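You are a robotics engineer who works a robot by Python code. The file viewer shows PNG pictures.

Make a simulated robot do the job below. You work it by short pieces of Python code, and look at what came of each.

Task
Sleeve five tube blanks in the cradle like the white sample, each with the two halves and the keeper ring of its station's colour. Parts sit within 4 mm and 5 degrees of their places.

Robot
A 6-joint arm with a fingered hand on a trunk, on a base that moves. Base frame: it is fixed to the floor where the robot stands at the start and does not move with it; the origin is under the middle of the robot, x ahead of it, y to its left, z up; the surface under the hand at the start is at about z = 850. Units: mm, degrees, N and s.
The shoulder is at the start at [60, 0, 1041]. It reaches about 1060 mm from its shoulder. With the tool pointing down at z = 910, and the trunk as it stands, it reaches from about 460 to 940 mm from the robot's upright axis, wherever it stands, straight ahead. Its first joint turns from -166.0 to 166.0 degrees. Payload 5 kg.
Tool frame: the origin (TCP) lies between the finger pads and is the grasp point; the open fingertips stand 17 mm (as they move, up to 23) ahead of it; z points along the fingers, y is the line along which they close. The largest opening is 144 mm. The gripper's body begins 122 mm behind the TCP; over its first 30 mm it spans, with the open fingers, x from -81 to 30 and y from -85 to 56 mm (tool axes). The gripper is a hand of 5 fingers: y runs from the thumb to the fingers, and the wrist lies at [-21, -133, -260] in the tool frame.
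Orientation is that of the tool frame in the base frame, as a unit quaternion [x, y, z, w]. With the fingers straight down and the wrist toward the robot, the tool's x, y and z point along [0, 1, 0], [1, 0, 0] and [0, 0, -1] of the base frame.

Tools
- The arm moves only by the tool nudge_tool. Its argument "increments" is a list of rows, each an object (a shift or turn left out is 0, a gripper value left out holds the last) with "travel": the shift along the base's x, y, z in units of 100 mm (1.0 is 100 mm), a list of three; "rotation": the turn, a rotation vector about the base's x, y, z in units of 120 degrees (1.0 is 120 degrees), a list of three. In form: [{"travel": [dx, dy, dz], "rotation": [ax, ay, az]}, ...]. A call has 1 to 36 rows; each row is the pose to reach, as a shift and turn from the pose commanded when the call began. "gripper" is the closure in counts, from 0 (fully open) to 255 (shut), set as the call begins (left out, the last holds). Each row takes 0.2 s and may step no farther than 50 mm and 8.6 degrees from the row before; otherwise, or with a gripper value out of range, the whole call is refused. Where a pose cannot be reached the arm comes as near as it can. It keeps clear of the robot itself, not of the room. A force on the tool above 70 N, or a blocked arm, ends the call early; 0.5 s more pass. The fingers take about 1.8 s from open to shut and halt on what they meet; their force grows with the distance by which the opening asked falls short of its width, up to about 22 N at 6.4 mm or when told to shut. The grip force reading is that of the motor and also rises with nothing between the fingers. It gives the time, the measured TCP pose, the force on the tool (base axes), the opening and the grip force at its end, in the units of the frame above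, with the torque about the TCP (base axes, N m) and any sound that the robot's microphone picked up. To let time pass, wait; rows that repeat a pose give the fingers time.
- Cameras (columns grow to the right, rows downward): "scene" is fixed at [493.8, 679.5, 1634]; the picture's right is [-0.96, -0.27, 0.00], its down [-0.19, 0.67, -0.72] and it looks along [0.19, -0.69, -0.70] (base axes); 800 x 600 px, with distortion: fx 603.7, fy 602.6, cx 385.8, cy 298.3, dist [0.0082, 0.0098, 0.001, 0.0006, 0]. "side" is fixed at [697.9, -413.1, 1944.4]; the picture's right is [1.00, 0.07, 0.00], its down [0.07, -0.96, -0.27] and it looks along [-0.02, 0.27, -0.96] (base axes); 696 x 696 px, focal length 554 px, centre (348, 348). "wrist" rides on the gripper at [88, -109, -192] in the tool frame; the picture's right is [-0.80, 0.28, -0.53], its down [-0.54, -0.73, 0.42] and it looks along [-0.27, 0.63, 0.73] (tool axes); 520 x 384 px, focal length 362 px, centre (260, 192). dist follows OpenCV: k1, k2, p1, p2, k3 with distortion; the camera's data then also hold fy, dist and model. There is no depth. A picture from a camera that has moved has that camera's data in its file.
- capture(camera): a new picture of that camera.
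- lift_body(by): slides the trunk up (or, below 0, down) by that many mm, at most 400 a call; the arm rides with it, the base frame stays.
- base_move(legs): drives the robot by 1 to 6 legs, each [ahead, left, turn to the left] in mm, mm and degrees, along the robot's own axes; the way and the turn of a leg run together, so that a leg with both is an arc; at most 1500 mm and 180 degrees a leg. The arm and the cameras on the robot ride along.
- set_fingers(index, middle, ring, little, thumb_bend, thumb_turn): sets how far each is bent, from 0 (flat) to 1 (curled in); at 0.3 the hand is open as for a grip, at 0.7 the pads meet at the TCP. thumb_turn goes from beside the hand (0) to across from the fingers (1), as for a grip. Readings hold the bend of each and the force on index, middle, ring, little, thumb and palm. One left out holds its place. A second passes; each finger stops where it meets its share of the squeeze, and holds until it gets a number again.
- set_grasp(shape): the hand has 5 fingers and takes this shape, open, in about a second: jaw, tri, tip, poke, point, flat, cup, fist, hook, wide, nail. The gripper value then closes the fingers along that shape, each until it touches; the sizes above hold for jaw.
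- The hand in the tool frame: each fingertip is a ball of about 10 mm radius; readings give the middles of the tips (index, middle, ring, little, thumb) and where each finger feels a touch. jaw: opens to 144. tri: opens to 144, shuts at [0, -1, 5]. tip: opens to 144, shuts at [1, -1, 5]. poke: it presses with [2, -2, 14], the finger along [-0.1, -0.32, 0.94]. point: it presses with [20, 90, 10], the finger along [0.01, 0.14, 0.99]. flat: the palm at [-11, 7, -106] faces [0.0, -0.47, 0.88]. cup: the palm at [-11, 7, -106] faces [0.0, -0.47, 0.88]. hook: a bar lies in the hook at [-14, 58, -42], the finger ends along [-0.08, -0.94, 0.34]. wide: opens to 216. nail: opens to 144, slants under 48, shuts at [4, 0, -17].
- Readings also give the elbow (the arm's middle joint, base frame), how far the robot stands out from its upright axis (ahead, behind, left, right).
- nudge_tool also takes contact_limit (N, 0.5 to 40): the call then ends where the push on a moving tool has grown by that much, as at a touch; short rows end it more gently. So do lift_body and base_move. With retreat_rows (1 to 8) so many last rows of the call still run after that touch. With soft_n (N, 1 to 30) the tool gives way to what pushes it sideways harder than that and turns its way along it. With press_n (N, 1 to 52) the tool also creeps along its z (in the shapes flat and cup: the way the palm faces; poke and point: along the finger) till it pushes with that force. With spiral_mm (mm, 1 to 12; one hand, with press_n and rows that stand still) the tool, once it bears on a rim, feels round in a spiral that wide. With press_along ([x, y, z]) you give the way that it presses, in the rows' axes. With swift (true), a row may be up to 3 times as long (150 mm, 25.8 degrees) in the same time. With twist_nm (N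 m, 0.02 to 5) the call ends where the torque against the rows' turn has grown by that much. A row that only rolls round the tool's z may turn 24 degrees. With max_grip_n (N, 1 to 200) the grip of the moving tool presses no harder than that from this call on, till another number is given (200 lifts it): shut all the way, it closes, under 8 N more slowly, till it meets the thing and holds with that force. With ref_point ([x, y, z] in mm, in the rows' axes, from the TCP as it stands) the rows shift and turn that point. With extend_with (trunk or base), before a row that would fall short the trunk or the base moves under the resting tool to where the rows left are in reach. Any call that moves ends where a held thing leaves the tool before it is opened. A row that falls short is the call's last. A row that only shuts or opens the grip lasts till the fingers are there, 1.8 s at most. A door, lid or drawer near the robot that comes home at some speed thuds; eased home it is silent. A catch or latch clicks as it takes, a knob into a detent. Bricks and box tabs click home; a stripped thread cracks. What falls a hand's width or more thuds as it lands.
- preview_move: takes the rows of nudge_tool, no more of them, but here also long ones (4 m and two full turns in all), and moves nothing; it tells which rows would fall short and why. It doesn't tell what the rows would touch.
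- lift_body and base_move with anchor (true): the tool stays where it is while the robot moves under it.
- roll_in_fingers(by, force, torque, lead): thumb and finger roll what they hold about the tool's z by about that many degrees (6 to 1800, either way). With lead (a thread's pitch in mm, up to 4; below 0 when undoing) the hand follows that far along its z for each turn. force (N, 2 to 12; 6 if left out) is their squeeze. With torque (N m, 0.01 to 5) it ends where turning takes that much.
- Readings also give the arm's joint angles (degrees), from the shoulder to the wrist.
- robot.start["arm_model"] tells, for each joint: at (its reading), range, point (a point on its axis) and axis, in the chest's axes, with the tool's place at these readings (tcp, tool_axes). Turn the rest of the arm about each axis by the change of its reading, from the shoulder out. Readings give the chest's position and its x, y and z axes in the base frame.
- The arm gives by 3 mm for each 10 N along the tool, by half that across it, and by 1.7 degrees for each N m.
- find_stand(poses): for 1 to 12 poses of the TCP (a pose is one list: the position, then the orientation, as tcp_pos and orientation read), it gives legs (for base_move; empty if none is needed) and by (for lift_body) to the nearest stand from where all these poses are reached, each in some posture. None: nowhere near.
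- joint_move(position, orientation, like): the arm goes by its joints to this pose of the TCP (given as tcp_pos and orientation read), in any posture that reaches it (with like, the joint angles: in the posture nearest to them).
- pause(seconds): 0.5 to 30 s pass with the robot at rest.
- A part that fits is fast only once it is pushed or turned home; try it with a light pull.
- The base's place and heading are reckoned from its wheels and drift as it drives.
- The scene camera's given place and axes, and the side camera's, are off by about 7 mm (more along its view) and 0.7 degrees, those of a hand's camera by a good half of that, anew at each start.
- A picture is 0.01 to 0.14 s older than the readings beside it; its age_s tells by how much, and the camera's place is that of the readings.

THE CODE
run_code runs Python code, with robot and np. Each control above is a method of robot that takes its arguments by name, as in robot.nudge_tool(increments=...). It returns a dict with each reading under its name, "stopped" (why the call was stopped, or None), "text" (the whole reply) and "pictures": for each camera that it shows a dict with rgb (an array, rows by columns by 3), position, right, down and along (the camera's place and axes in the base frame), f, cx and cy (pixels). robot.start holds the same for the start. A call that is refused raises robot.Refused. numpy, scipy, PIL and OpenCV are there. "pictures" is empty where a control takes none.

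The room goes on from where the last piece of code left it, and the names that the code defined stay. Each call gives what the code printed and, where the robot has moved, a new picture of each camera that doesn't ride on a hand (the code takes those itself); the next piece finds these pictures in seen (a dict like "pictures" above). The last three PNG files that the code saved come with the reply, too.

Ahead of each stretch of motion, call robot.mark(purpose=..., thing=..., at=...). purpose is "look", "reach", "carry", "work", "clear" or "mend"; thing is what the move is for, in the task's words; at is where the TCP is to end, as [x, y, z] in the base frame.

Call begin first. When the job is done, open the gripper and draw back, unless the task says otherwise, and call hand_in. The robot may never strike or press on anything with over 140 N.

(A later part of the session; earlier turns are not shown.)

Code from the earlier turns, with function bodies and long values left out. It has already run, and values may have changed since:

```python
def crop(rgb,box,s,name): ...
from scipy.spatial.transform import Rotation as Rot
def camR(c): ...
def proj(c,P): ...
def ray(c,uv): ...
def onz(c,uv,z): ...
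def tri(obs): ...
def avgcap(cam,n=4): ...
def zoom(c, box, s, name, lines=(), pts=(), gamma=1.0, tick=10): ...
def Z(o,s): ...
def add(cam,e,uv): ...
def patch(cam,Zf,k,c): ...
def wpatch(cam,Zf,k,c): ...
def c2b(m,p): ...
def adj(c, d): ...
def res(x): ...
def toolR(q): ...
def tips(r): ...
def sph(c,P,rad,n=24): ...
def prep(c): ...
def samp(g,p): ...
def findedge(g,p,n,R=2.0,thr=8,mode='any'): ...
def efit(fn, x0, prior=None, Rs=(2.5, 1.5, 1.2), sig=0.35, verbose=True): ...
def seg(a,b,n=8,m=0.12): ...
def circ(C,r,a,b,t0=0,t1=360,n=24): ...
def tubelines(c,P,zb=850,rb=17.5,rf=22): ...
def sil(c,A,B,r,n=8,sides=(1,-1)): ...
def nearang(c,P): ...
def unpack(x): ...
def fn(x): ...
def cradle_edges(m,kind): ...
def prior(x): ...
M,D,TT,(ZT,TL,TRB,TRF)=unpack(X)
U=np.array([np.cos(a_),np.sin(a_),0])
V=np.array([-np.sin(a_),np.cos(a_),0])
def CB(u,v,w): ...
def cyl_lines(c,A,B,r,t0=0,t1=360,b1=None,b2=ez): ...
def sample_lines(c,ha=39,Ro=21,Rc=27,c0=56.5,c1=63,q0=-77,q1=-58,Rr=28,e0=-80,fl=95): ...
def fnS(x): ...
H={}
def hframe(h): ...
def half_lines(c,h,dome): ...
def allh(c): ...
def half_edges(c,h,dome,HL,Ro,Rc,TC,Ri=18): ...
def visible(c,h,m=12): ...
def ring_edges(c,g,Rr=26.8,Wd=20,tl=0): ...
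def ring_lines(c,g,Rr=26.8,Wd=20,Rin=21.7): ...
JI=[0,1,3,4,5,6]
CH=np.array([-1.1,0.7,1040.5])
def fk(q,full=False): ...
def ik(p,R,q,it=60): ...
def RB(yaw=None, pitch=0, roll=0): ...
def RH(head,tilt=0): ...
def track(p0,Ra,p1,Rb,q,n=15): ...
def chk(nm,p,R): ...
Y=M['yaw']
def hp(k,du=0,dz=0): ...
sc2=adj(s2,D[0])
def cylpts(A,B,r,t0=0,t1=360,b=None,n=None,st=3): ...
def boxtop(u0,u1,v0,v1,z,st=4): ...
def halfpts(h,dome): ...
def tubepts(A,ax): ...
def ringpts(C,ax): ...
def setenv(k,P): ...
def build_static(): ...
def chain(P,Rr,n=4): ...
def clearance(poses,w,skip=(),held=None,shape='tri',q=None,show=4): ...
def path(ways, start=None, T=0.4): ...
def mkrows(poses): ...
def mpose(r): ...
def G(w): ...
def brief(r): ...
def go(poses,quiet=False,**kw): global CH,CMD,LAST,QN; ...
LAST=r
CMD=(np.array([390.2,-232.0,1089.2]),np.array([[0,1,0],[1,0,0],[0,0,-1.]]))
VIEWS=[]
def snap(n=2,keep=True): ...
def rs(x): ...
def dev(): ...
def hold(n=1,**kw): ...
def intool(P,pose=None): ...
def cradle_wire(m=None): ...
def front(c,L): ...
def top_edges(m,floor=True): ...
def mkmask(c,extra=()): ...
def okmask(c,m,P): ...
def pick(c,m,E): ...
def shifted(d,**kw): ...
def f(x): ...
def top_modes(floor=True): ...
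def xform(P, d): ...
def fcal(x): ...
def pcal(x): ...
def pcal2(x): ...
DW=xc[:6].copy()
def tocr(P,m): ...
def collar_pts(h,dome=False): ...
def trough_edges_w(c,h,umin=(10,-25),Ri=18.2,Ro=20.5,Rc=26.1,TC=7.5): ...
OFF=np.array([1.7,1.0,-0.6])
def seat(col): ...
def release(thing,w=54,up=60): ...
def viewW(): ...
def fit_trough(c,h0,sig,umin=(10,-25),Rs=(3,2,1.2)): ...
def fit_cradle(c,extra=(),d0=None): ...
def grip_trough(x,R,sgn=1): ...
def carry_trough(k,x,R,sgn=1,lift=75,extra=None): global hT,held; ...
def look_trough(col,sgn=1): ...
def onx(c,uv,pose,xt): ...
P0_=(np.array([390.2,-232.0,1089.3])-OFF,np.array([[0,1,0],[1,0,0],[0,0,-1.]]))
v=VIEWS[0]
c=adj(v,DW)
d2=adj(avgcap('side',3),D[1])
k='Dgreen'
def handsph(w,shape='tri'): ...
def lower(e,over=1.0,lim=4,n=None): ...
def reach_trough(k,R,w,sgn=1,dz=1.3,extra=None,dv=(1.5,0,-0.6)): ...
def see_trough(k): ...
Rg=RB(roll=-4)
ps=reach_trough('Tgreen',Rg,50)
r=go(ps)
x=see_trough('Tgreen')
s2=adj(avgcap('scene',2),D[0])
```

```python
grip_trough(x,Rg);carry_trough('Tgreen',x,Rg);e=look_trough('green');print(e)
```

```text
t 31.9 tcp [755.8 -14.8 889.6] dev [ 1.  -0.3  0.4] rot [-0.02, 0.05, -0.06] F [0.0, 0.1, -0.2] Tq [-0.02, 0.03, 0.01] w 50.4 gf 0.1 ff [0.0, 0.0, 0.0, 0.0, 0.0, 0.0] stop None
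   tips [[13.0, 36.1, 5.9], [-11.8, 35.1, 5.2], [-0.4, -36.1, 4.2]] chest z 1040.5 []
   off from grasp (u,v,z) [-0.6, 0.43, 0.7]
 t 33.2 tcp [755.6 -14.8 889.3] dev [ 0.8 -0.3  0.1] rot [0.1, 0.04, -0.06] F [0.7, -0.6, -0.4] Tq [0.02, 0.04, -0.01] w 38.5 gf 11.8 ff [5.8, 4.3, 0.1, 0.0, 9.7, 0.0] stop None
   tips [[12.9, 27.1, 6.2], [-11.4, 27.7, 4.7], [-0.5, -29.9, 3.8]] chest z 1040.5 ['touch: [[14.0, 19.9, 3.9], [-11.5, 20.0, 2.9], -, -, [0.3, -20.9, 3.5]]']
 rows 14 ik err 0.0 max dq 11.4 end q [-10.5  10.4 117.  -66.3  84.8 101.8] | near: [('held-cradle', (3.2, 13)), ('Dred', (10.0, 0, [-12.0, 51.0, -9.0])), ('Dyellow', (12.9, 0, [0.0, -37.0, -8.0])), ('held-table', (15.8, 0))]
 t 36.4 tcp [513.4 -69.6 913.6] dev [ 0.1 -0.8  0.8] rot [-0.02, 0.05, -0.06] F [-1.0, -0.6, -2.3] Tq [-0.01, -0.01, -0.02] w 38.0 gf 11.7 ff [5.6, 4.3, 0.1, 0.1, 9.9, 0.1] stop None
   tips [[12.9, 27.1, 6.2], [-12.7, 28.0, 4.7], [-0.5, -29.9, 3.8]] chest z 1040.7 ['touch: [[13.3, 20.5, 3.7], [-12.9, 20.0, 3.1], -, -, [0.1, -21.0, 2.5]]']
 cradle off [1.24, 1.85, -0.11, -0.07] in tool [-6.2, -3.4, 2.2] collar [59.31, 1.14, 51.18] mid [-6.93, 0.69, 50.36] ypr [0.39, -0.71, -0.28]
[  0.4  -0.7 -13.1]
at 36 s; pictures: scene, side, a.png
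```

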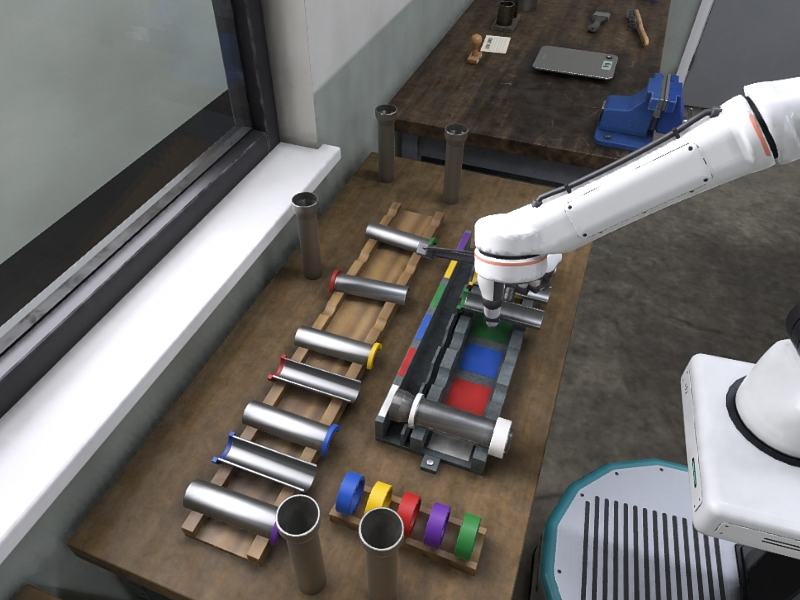

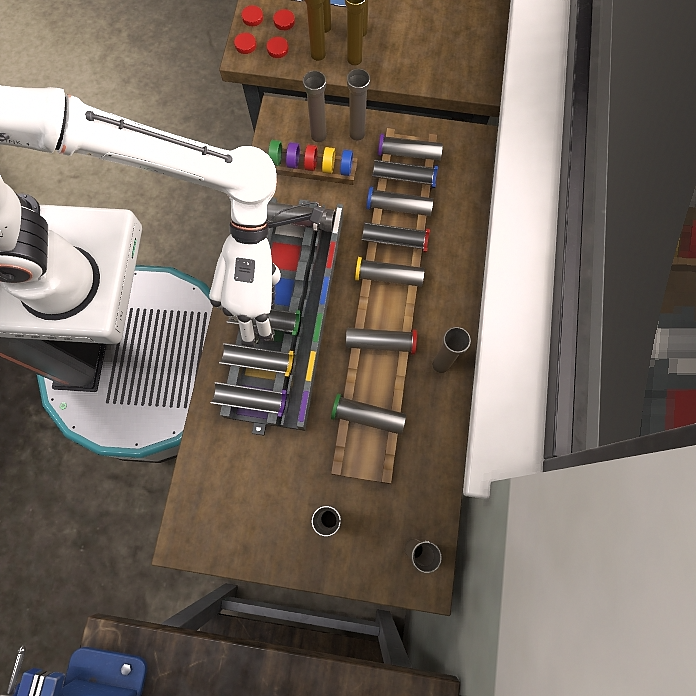

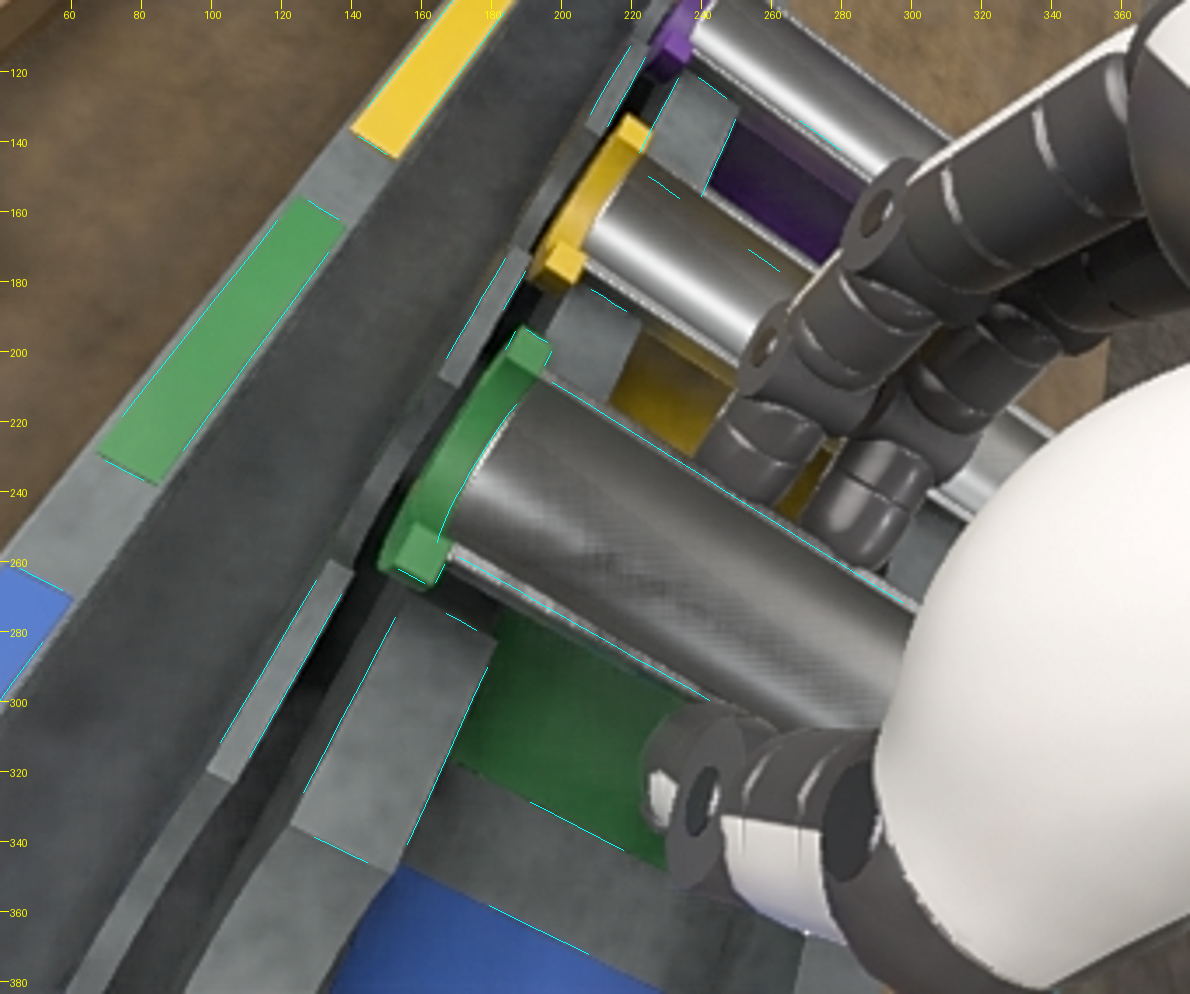

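```python
r=lower([0.5,-0.5,-13.1],1.5)
if abs(tocr(mpose(r)[0]-OFF,M)[2]-38.7)<2:
    release('green lower half',w=51);setenv('Tgreen',halfpts(seat('green'),False))
    ps=reach_trough('Tred',RB(),51)
    t=robot.preview_move(increments=mkrows(ps))['text'];print(t)
    if 'every row is in reach' in t:
        r=go(ps);x=see_trough('Tred')
```

```text
t 37.6 tcp [516.2 -70.1 897.8] dev [ 2.4 -0.8 -0.4] rot [0.1, 0.04, -0.06] F [0.4, -0.5, -2.8] Tq [0.0, 0.02, 0.03] w 38.0 gf 12.0 ff [5.7, 4.2, 0.0, 0.0, 9.9, 0.0] stop None
   tips [[12.9, 27.1, 6.2], [-12.7, 28.0, 4.7], [-0.5, -29.9, 3.8]] chest z 1040.7 ['touch: [[12.9, 19.5, 4.0], [-12.7, 19.6, 3.0], -, -, [-0.4, -21.1, 2.8]]']
   tcp in cradle [1.51, -1.96, 37.52]
 t 39.1 tcp [516.  -69.8 898.1] dev [ 2.2 -0.5 -0.1] rot [0.1, 0.04, 0.05] F [0.2, 0.4, -0.2] Tq [-0.02, 0.01, 0.0] w 50.9 gf 0.0 ff [0.0, 0.1, 0.0, 0.0, 0.0, 0.0] stop None
   tips [[13.1, 35.0, 6.0], [-13.8, 34.9, 5.4], [-0.4, -37.3, 3.8]] chest z 1040.7 []
 rows 14 ik err 0.0 max dq 16.4 end q [-21.5  66.   27.2 -80.  129.3  67.2] | near: [('Tgreen', (4.9, 0, [-12.0, 35.0, 6.0])), ('Tyellow', (7.1, 0, [-12.0, 51.0, -5.0])), ('Tred', (8.2, 13, [-12.0, 35.0, 6.0])), ('cradle', (16.5, 0, [12.0, 35.0, 6.0]))]
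 rows 1 ik err 0.0 max dq 3.7 end q [-21.4  65.5  30.3 -77.5 125.7  70.8] | near: [('Dyellow', (4.4, 0, [-12.0, 56.0, -9.0])), ('Tred', (5.2, 0, [-12.0, 35.0, 6.0])), ('rack', (13.2, 0, [12.0, 35.0, 6.0])), ('Dblue', (18.8, 0, [0.0, -42.0, -8.0]))]
every row is in reach
fingertips at the last pose, as now bent (base frame): [[781.0, 104.0, 899.0], [755.0, 107.0, 900.0], [736.0, 154.0, 985.0], [720.0, 156.0, 995.0], [774.0, 177.0, 901.0]]
 t 42.4 tcp [770.7 141.  904.3] dev [ 1.2  0.3 -0.7] rot [-0.46, 0.02, -0.05] F [0.5, -0.3, 0.2] Tq [0.0, 0.01, 0.02] w 50.9 gf 0.0 ff [0.0, 0.0, 0.0, 0.0, 0.1, 0.1] stop None
   tips [[13.1, 35.0, 6.0], [-13.8, 34.9, 5.4], [-0.4, -37.3, 3.8]] chest z 1040.2 []
 trough off [-0.17, -0.33, 0.02, 0.09, 0.0, -0.56]
at 42 s; pictures: scene, side, b.png
```

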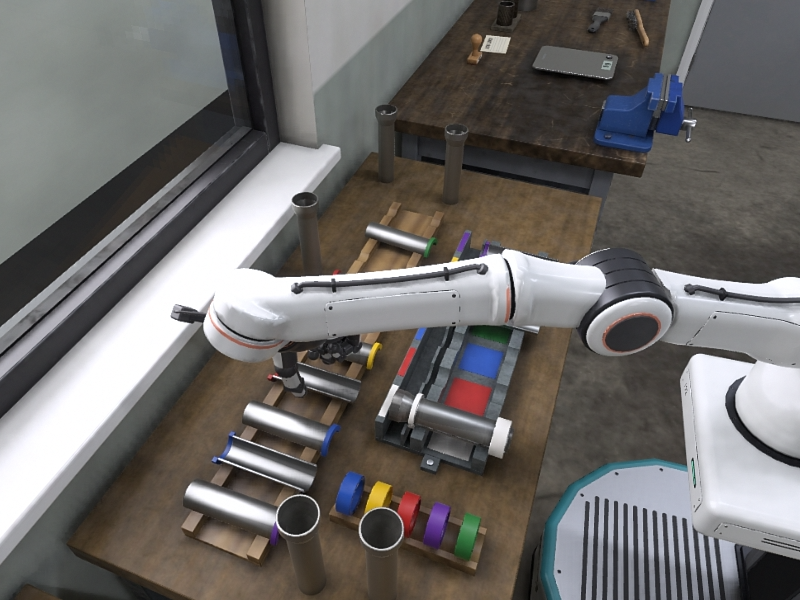

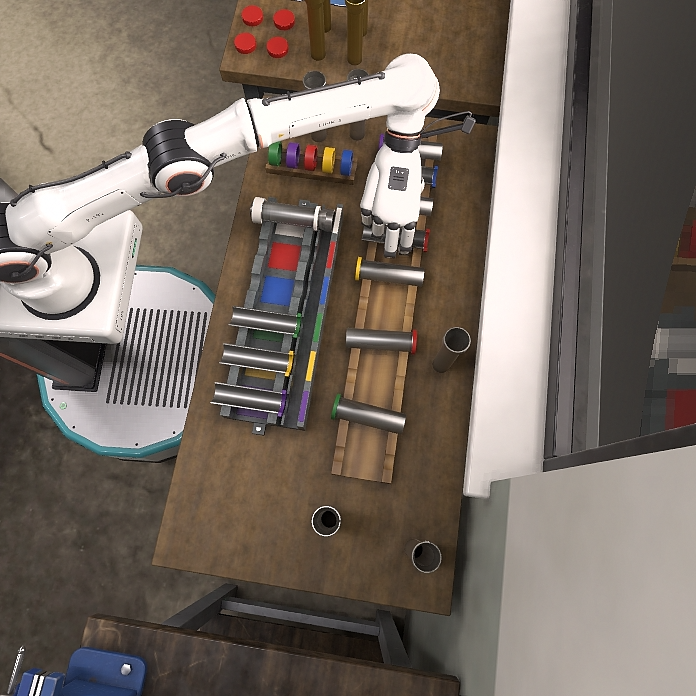

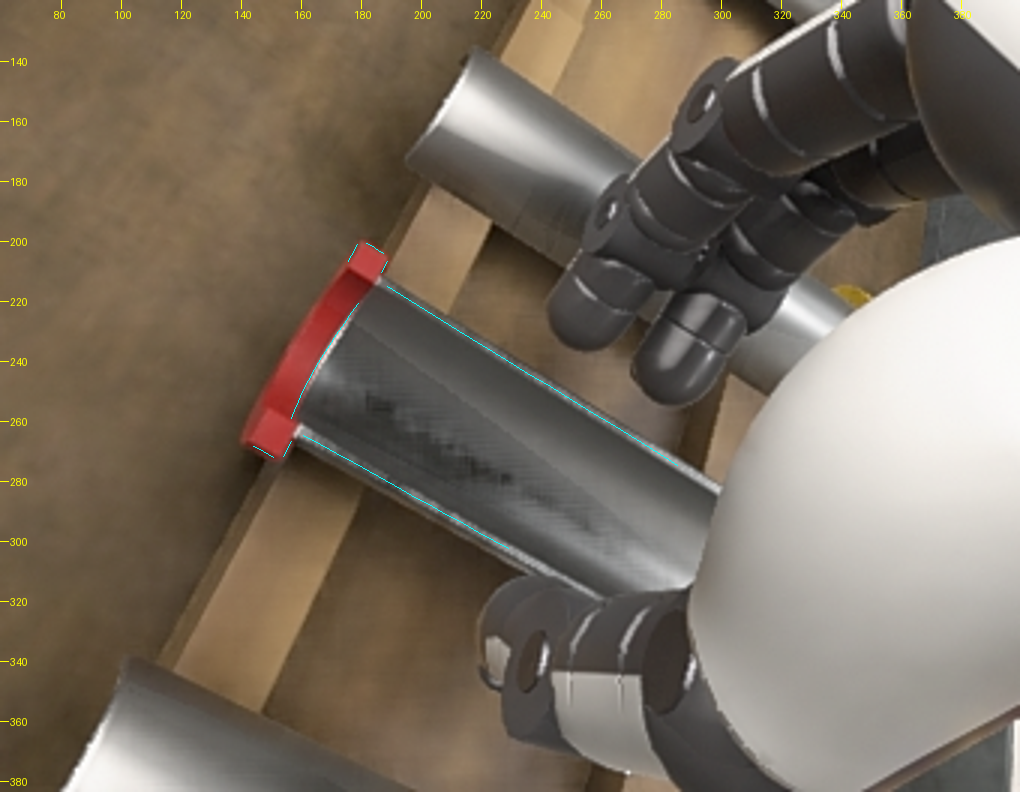

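```python
d2=adj(avgcap('side',3),D[1]);prep(d2)
zoom(d2,(205,295,325,425),9,'a.png',lines=sum([half_lines(d2,seat(c_),False) for c_ in('green','yellow','purple')],[]),gamma=.8)
for c_ in('green','yellow','purple'):
    h0=seat(c_)
    xx,_=efit(lambda x:half_edges(d2,[x[0],x[1],h0[2],x[2],0,0],False,140,20.6,26,7.5),[h0[0],h0[1],Y],None,Rs=(1.2,1),verbose=False);print(c_,tocr([xx[0],xx[1],h0[2]],M).round(2).tolist(),round(xx[2]-Y,2))
```

```text
green [-6.08, -0.77, 37.3] 0.15
yellow [-7.48, -80.54, 37.3] 0.03
purple [-6.76, -160.3, 37.3] 0.12
at 42 s; pictures: a.png
```

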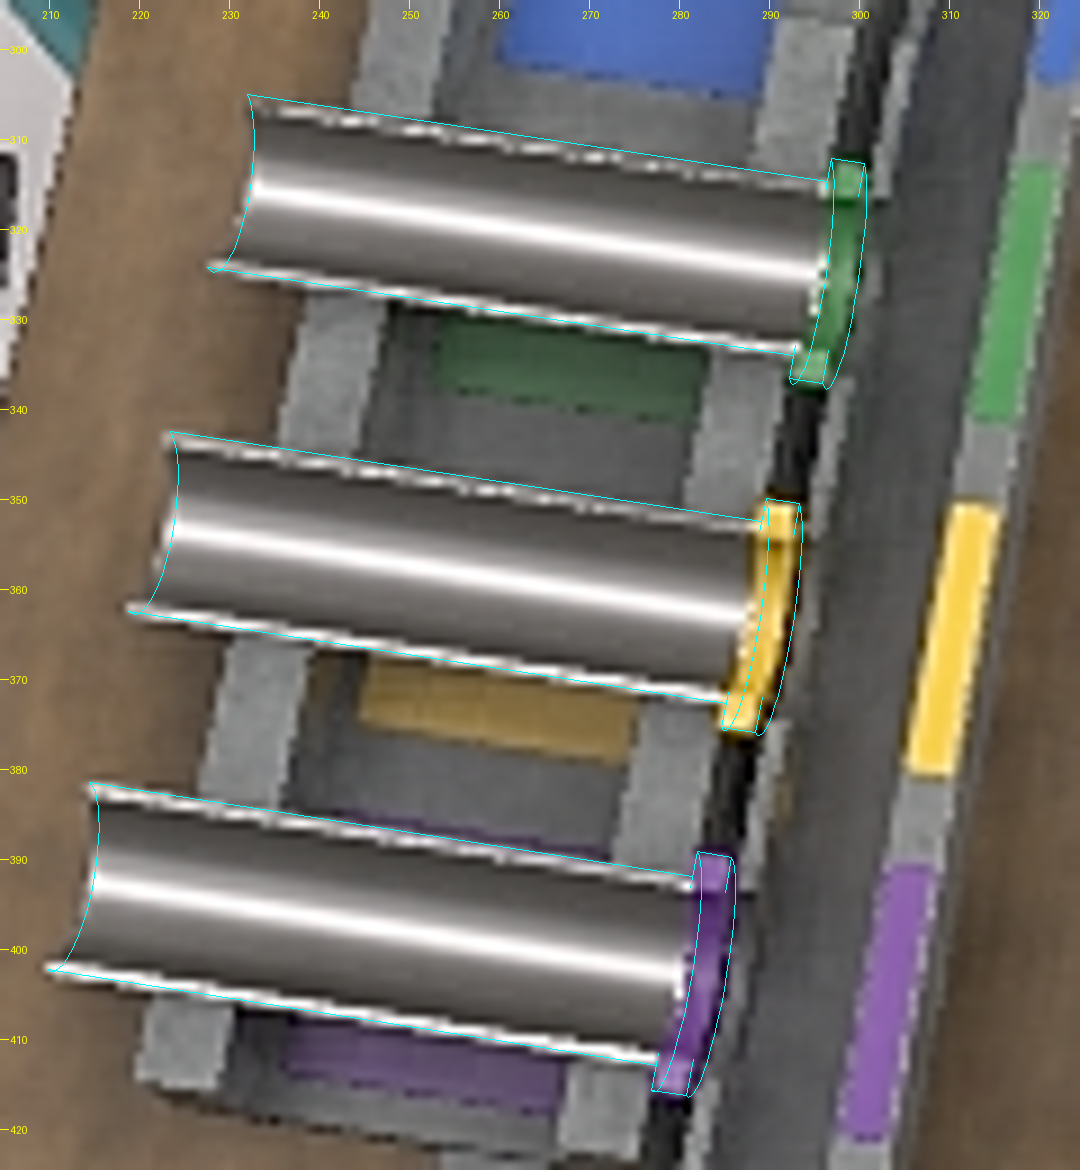

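```python
for v in VIEWS:
    p,R=v['tcp'];rr=v['r'];ch=np.array(rr['chest position']);ca=np.array(rr['chest axes']).T
    pf,Rf=fk(np.array(rr['joint angles'])[JI]);pf=ch+ca@(pf-CH)
    print(((v['position']-p)@R).round(1),(camR(v)@R).round(3)[2].tolist(),'fk-tcp',(pf-p).round(1))
grip_trough(x,RB());carry_trough('Tred',x,RB(),lift=70);e=look_trough('red');print(e)
```

```text
[  89.2 -108.3 -192.7] [-0.268, 0.626, 0.732] fk-tcp [-0.1 -0.3  1.4]
[  87.2 -109.1 -191.7] [-0.267, 0.63, 0.729] fk-tcp [-1.3 -1.   1.7]
[  89.  -108.8 -190.3] [-0.269, 0.628, 0.73] fk-tcp [0.3 0.4 1.4]
[  87.9 -109.1 -191.2] [-0.266, 0.627, 0.732] fk-tcp [-1.   0.3 -0.5]
[  88.1 -110.3 -190.9] [-0.266, 0.626, 0.733] fk-tcp [ 1.6  1.3 -0.4]
 t 43.5 tcp [770.8 139.9 889.3] dev [ 1.2 -0.2 -0.1] rot [-0.46, 0.02, -0.05] F [0.2, -0.4, 0.0] Tq [0.02, -0.04, 0.04] w 50.9 gf 0.0 ff [0.1, 0.1, 0.0, 0.0, 0.1, 0.1] stop None
   tips [[13.1, 35.0, 6.0], [-13.8, 34.9, 5.4], [-0.4, -37.3, 3.8]] chest z 1040.3 []
   off from grasp (u,v,z) [0.01, -0.51, 0.66]
 t 44.6 tcp [771.1 139.5 889.8] dev [ 1.5 -0.6  0.4] rot [-0.34, 0.13, -0.17] F [-0.5, -0.7, 0.0] Tq [-0.04, -0.02, -0.01] w 35.0 gf 12.5 ff [5.1, 2.2, 0.0, 0.1, 6.7, 0.0] stop None
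   tips [[12.9, 26.9, 6.3], [-13.1, 28.6, 5.7], [0.2, -30.8, 3.7]] chest z 1040.2 ['touch: [[13.0, 19.2, 4.3], [-12.5, 19.9, 4.3], -, -, [0.0, -20.6, 3.8]]']
 rows 14 ik err 0.0 max dq 15.7 end q [-26.1  17.8 105.4 -60.4  95.7 104.6] | near: [('held-cradle', (1.7, 13)), ('Dyellow', (11.6, 0, [-12.0, 51.0, -9.0])), ('held-table', (16.0, 0)), ('sample', (16.9, 13, [0.0, -37.0, -8.0]))]
 t 47.7 tcp [529.7  89.1 914.2] dev [ 1.8 -1.4  1.4] rot [-0.1, 0.23, -0.05] F [0.6, 0.3, -1.7] Tq [-0.01, 0.01, 0.0] w 33.9 gf 11.9 ff [7.6, 4.7, 0.0, 0.0, 12.1, 0.0] stop None
   tips [[12.6, 26.1, 6.7], [-12.6, 26.9, 4.4], [0.2, -30.8, 3.7]] chest z 1041.5 ['touch: [[12.1, 19.6, 5.1], [-11.8, 18.5, 3.6], -, -, [-0.5, -22.6, 3.7]]']
 cradle off [2.71, 0.93, -0.72, 0.06] in tool [-5.8, -1.9, 1.8] collar [60.05, 160.46, 53.08] mid [-6.19, 159.67, 52.29] ypr [0.68, -0.68, 0.44]
[ -0.4   0.3 -15. ]
at 48 s; pictures: scene, side, a.png
```

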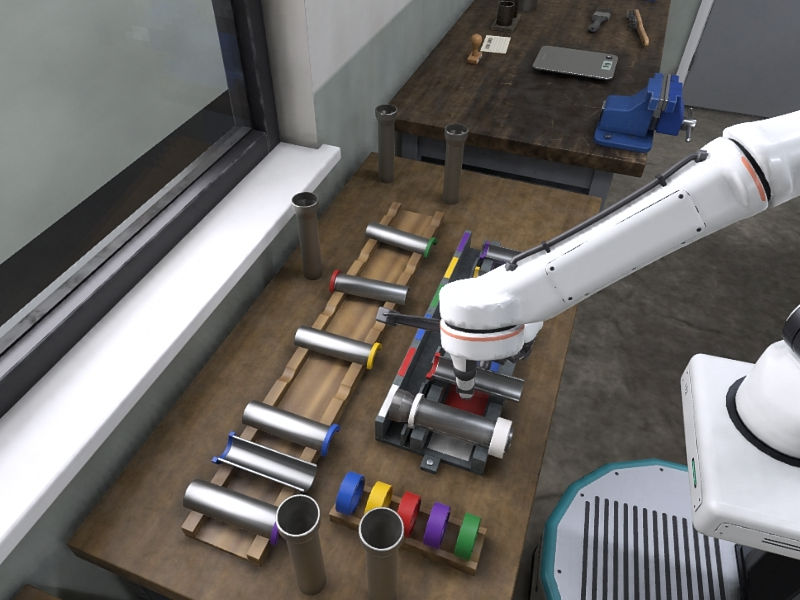

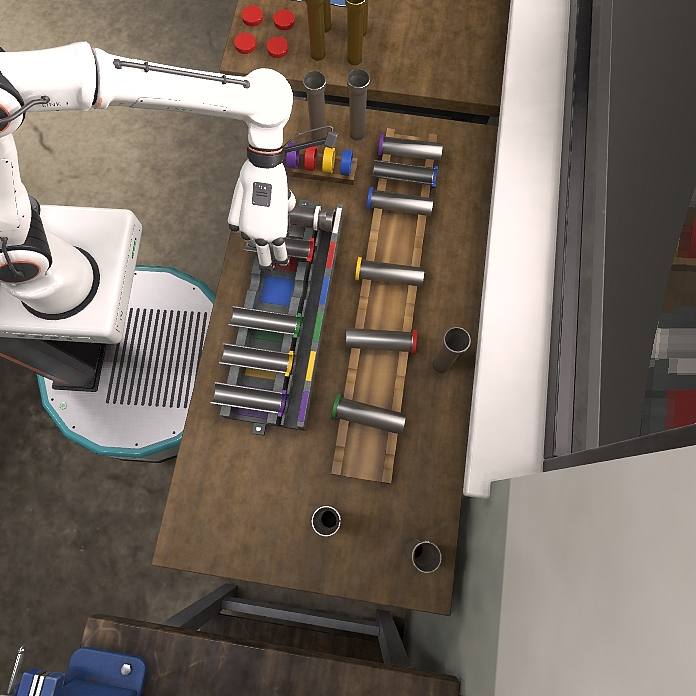

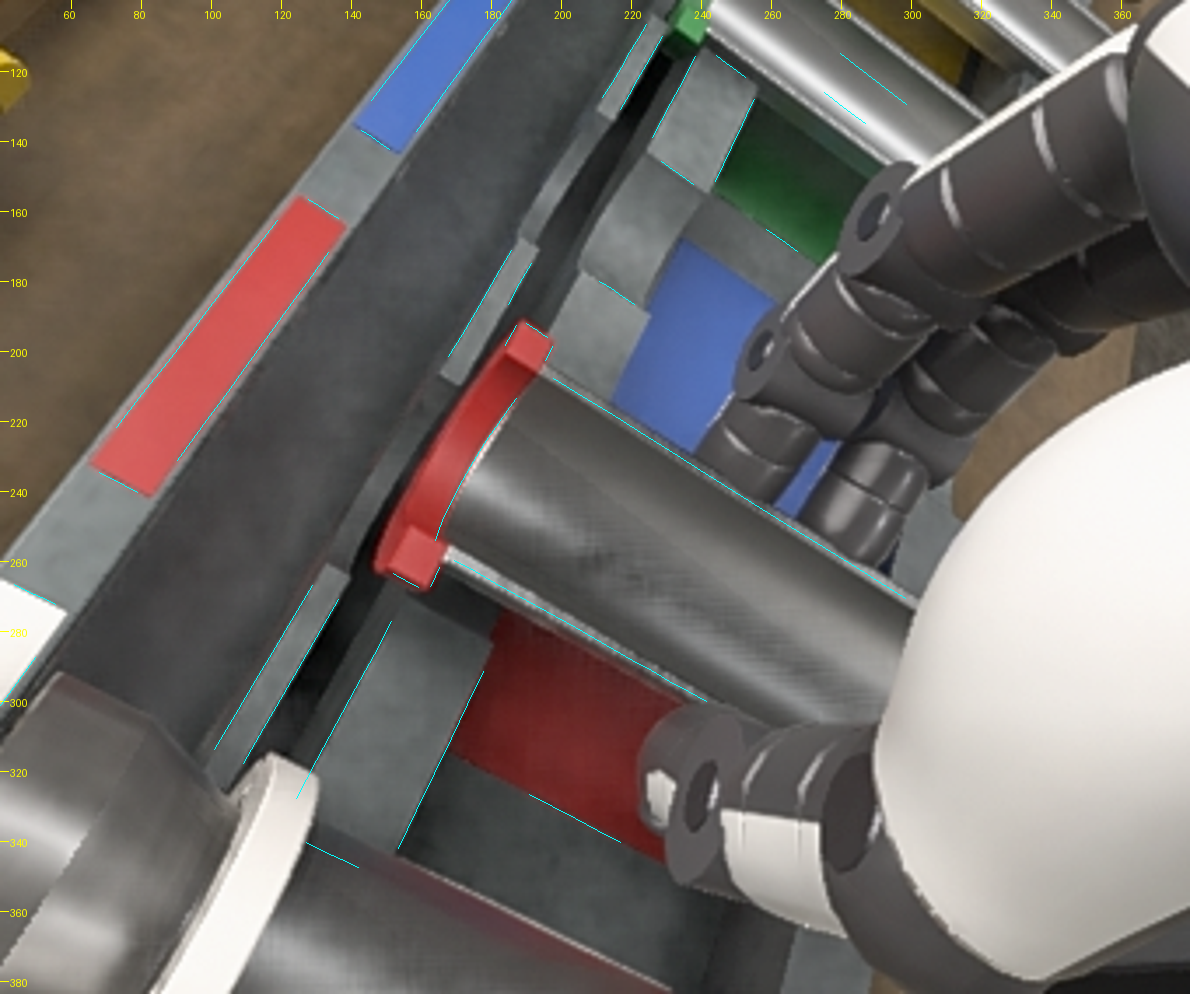

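```python
r=lower([-0.4,0.2,-15.0],0.8)
if abs(tocr(mpose(r)[0]-OFF,M)[2]-38.5)<2.2:
    release('red lower half',w=49);setenv('Tred',halfpts(seat('red'),False))
    Rb=RB(Y+180,roll=-5.5)
    k='Tblue';g=hp(k,6.5,1.3)+OFF+0.8*V
    robot.mark(purpose='reach',thing='blue lower half',at=g.round(1).tolist())
    p0=CMD[0];gc=g-[1.4,-0.3,0]
    ps=path([(p0+[0,0,35],None,110),(p0+[10,5,75],RB(Y+8),200),((p0+gc)/2+[0,-10,100],RB(Y+90),220,41),(gc+[-25,-15,75],RB(Y+172,roll=-5),220,41),(gc+[0,0,45],Rb,150),(gc+[0,0,16],None,90)])
    q=clearance(ps,49,show=6);clearance([(g-OFF,Rb)],49,q=q)
    print(robot.preview_move(increments=mkrows(ps[:36]))['text'])
```

```text
t 48.9 tcp [527.4  90.5 898.5] dev [-0.1 -0.3  1.5] rot [-0.11, 0.12, -0.05] F [0.6, -1.5, -0.7] Tq [0.02, 0.0, -0.02] w 34.0 gf 12.0 ff [7.9, 5.5, 0.0, 0.1, 11.8, 0.0] stop None
   tips [[12.9, 27.2, 6.3], [-12.6, 26.9, 4.4], [0.2, -30.8, 3.7]] chest z 1041.5 ['touch: [[13.5, 19.1, 4.4], [-12.2, 19.8, 4.1], -, -, [-0.2, -20.6, 3.6]]']
   tcp in cradle [-1.94, 158.99, 38.22]
 t 50.4 tcp [527.5  90.6 897.8] dev [ 0.  -0.2  0.8] rot [0.01, 0.11, -0.05] F [0.1, 0.4, -0.8] Tq [0.0, 0.02, -0.03] w 48.2 gf 0.0 ff [0.1, 0.0, 0.0, 0.1, 0.1, 0.0] stop None
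   tips [[11.8, 35.2, 5.8], [-11.8, 34.9, 6.1], [0.2, -36.0, 4.0]] chest z 1041.5 []
 rows 28 ik err 0.0 max dq 18.9 end q [ -10.7   62.1   36.3   17.5   86.9 -109.3] | near: [('Tred', (2.8, 0, [-12.0, 34.0, 6.0])), ('Tblue', (5.4, 27, [0.0, -36.0, 4.0])), ('sample', (7.8, 0, [0.0, -44.0, -13.0])), ('Dpurple', (13.2, 27, [-12.0, 39.0, 2.0])), ('Dblue', (13.4, 27, [0.0, -36.0, 4.0])), ('cradle', (15.3, 0, [-12.0, 34.0, 6.0]))]
 rows 1 ik err 0.0 max dq 1.8 end q [ -10.6   62.3   38.1   18.6   85.1 -110.1] | near: [('Dpurple', (2.1, 0, [-12.0, 50.0, -5.0])), ('Dblue', (3.3, 0, [0.0, -41.0, -8.0])), ('Tblue', (4.2, 0, [0.0, -36.0, 4.0])), ('rack', (14.9, 0, [-12.0, 34.0, 6.0]))]
would fall short: row 27 (row 27: the arm is stretched; short by 8.0 mm and 211.0 degrees; another posture of the arm reaches the last pose; with extend_with the robot looks for a place from which the rows are in reach)
fingertips at the last pose, as now bent (base frame): [[776.0, 334.0, 902.0], [800.0, 332.0, 902.0], [818.0, 277.0, 985.0], [835.0, 273.0, 992.0], [782.0, 262.0, 897.0]]
at 50 s; pictures: scene, side
```

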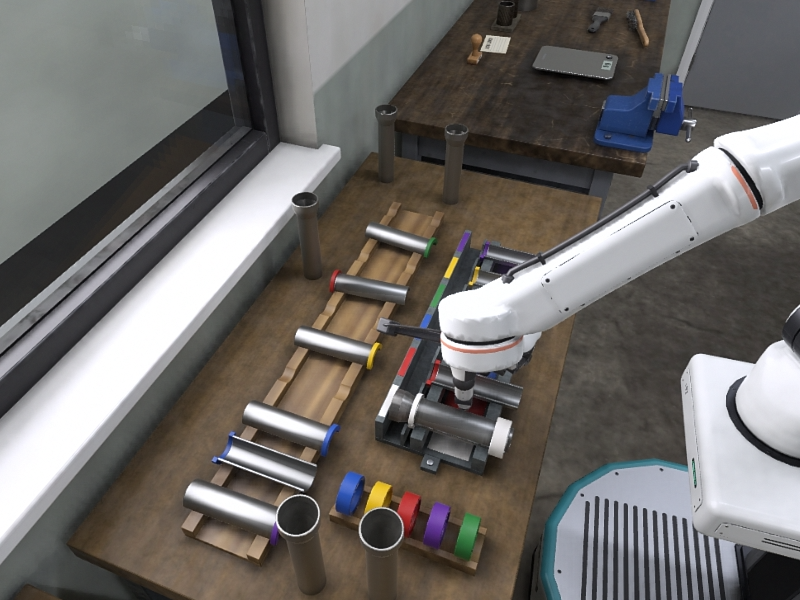

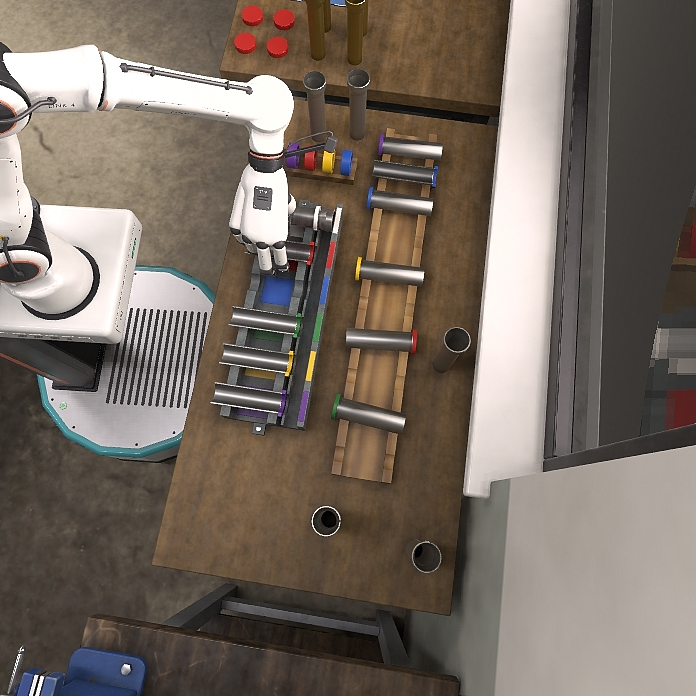

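```python
def mkrows(poses):
    out=[];prev=np.zeros(3)
    for p,R in poses:
        rv=np.degrees(Rot.from_matrix(R@CMD[1].T).as_rotvec());a=np.linalg.norm(rv)
        if a>90:
            alt=rv*(a-360)/a
            if np.linalg.norm(alt-prev)<np.linalg.norm(rv-prev): rv=alt
        prev=rv;out.append(dict(travel=((p-CMD[0])/100).tolist(),rotation=(rv/120).tolist()))
    return out
def steps(ps):
    rw=mkrows(ps);t=np.array([[0,0,0]]+[a['travel'] for a in rw])*100;ro=np.array([[0,0,0]]+[a['rotation'] for a in rw])*120
    return np.linalg.norm(np.diff(t,axis=0),axis=1).max().round(1),np.linalg.norm(np.diff(ro,axis=0),axis=1).max().round(2)
def ok(ps):
    t=robot.preview_move(increments=mkrows(ps[:36]))['text'].split('\n')[0];print(' ',t,steps(ps[:36]));return 'every row is in reach' in t
if ok(ps):
    r=go(ps)
    v,c=viewW();VIEWS.append(v)
    zoom(c,(0,0,520,384),2.5,'a.png',lines=half_lines(c,H['Tblue']+np.r_[OFF,0,0,0],False)+half_lines(c,H['Dpurple']+np.r_[OFF,0,0,0],True)+[sph(c,p,10) for p in tips(r)],gamma=0.8,tick=20)
```

```text
every row is in reach (np.float64(28.0), np.float64(8.1))
 t 56.3 tcp [785.1 298.  904.6] dev [ 1.4 -0.  -0. ] rot [-0.09, 0.37, -0.04] F [0.5, -0.3, 0.3] Tq [0.0, 0.02, -0.02] w 48.3 gf 0.0 ff [0.0, 0.0, 0.0, 0.1, 0.0, 0.1] stop None
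   tips [[11.8, 35.2, 5.8], [-11.8, 34.9, 6.1], [0.2, -36.0, 4.0]] chest z 1041.2 []
at 56 s; pictures: scene, side, a.png
```

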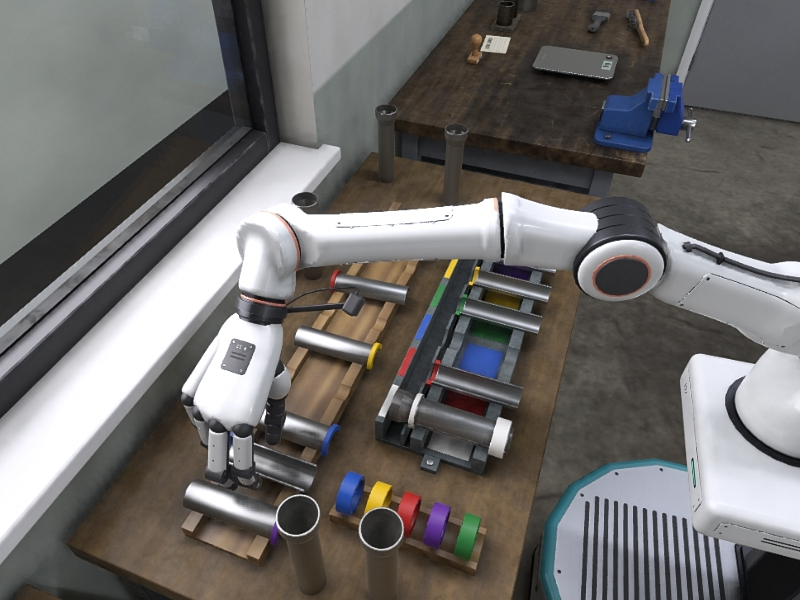

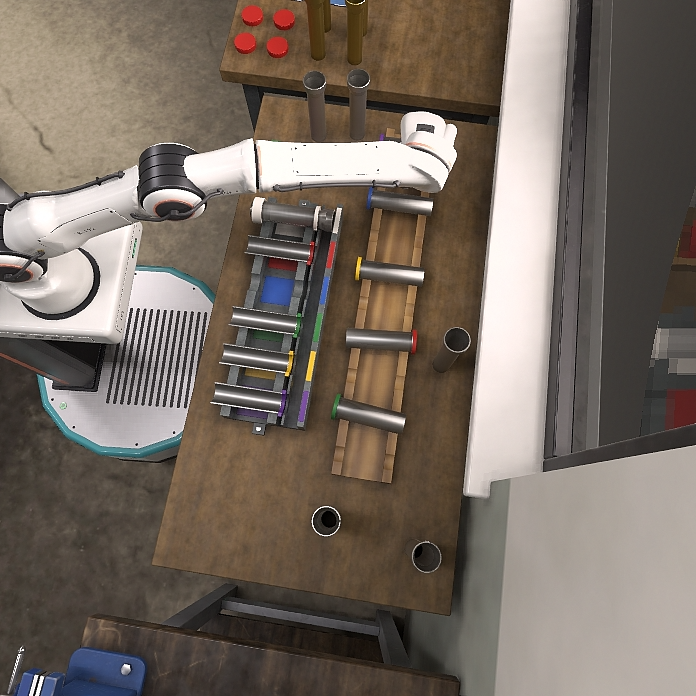

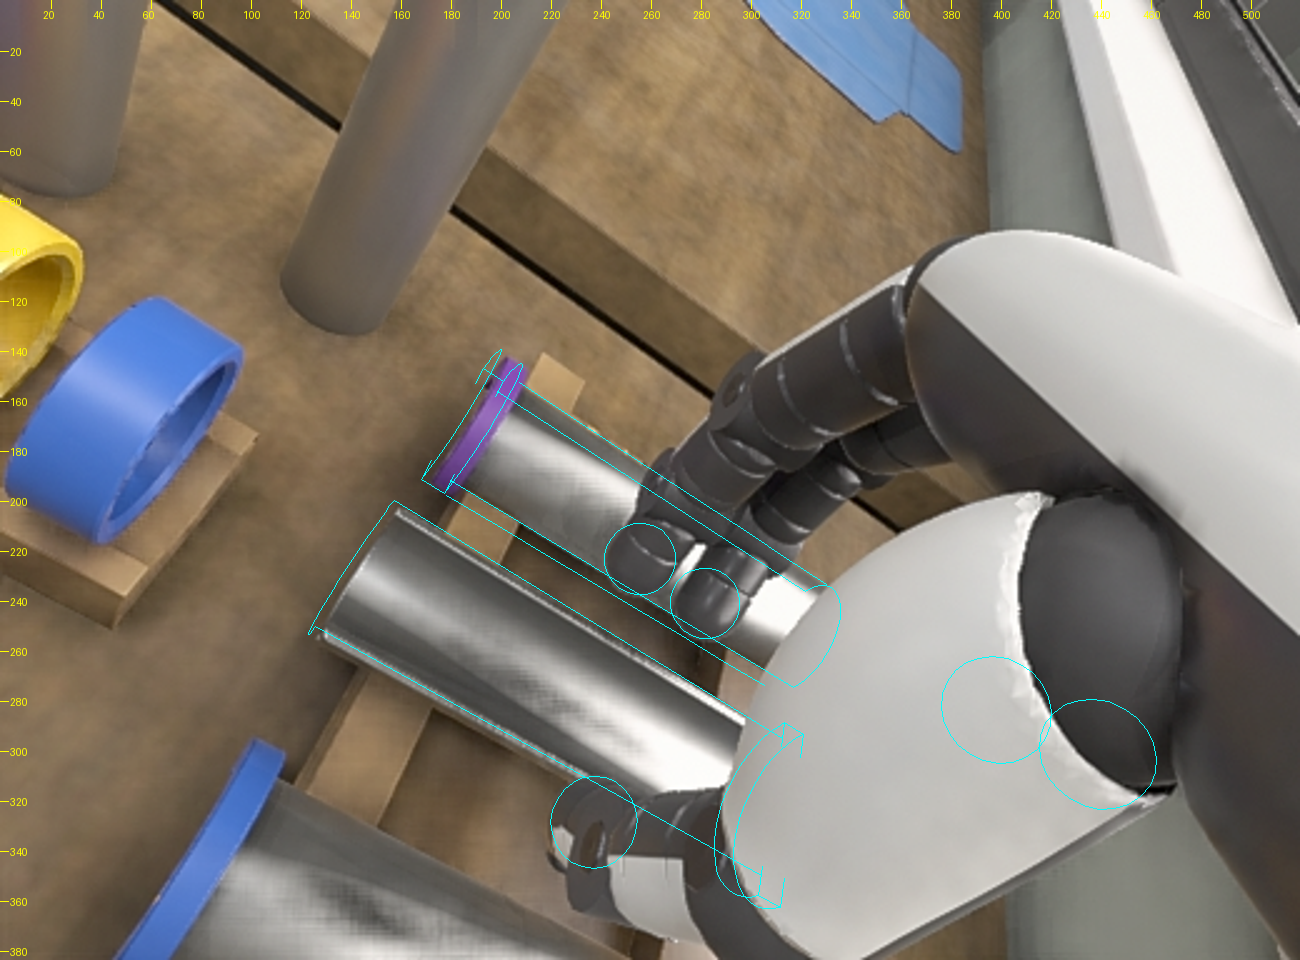

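```python
def trough_edges_A(c,h,Ri=18.2,Ro=20.5):
    C,a,b,n=hframe(h);e0=C-a*70;out=[];near=np.sign((c['position']-C)@b)
    for s_,um in((near,-8),(-near,30)): out.append((c,seg(e0+s_*b*(Ro+Ri)/2,C+a*um+s_*b*(Ro+Ri)/2,14,.03),'ridge'))
    t=(190,310) if near>0 else(230,350)
    out+=[(c,circ(e0,Ri+.2,b,n,*t,16),'any')];return out
h0=H['Tblue']+np.r_[OFF+2.3*U-1*V,0,0,0]
x,_=efit(lambda x:trough_edges_A(c,x),h0,lambda x:(x-h0)/[1,1,.1,.3,.1,.3],Rs=(2,1.2));print((x-H['Tblue']).round(2).tolist())
zoom(c,(100,180,320,340),5,'b.png',lines=[proj(c,e[1]) for e in trough_edges_A(c,x)],gamma=0.8)
x[:3]+=-1.1*U+0.6*V
def dev(): return np.array([1.3,-0.2,0.0])
grip_trough(x,Rb,-1);carry_trough('Tblue',x,Rb,-1,lift=68)
v,c=viewW();VIEWS.append(v);p,R=mpose(LAST)
zoom(c,(0,0,520,384),2.5,'a.png',lines=front(c,cradle_wire(shifted(np.r_[OFF+2.3*U-1*V,0]))),gamma=0.8,tick=20)
```

```text
n 46 med px 0.1
[3.84, -0.43, -0.61, 0.18, -0.02, -1.54]
 t 57.2 tcp [786.8 295.9 887.5] dev [ 1.9 -1.3 -1.3] rot [-0.21, 0.26, -0.05] F [-0.6, 0.5, -0.7] Tq [0.05, 0.01, 0.0] w 48.3 gf 0.0 ff [0.0, 0.0, 0.0, 0.0, 0.0, 0.0] stop None
   tips [[11.8, 35.2, 5.8], [-11.8, 34.9, 6.1], [0.2, -36.0, 4.0]] chest z 1041.3 []
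   off from grasp (u,v,z) [0.69, -1.02, -1.32]
 t 58.5 tcp [785.4 297.1 888.3] dev [ 0.5 -0.1 -0.5] rot [-0.1, 0.14, -0.05] F [-1.0, -0.4, -0.5] Tq [0.01, 0.0, 0.01] w 35.5 gf 11.6 ff [6.3, 4.3, 0.0, 0.1, 11.0, 0.0] stop None
   tips [[11.8, 25.2, 6.2], [-12.3, 26.9, 5.2], [-0.3, -29.9, 4.0]] chest z 1041.2 ['touch: [[12.0, 18.8, 3.8], [-12.5, 19.5, 2.9], -, -, [-0.4, -21.8, 3.3]]']
 rows 17 ik err 0.0 max dq 11.7 end q [  17.5   15.9  110.5   19.7   84.5 -148.3] | near: [('held-cradle', (3.7, 16)), ('Dpurple', (7.3, 0, [-12.0, 45.0, -5.0])), ('Dblue', (9.9, 0, [0.0, -37.0, -8.0])), ('held-sample', (16.2, 7))]
 t 62.3 tcp [521.7  11.3 914. ] dev [ 1.  -1.2  1.2] rot [-0.1, 0.14, -0.05] F [0.5, -0.8, -2.2] Tq [0.0, 0.01, -0.06] w 35.1 gf 11.9 ff [6.4, 4.3, 0.0, 0.0, 11.0, 0.0] stop None
   tips [[11.8, 25.2, 6.2], [-12.3, 26.9, 5.2], [-0.3, -30.9, 3.3]] chest z 1040.9 ['touch: [[12.1, 18.5, 3.7], [-13.4, 18.8, 2.3], -, -, [0.4, -22.7, 3.2]]']
at 62 s; pictures: scene, side, b.png, a.png
```

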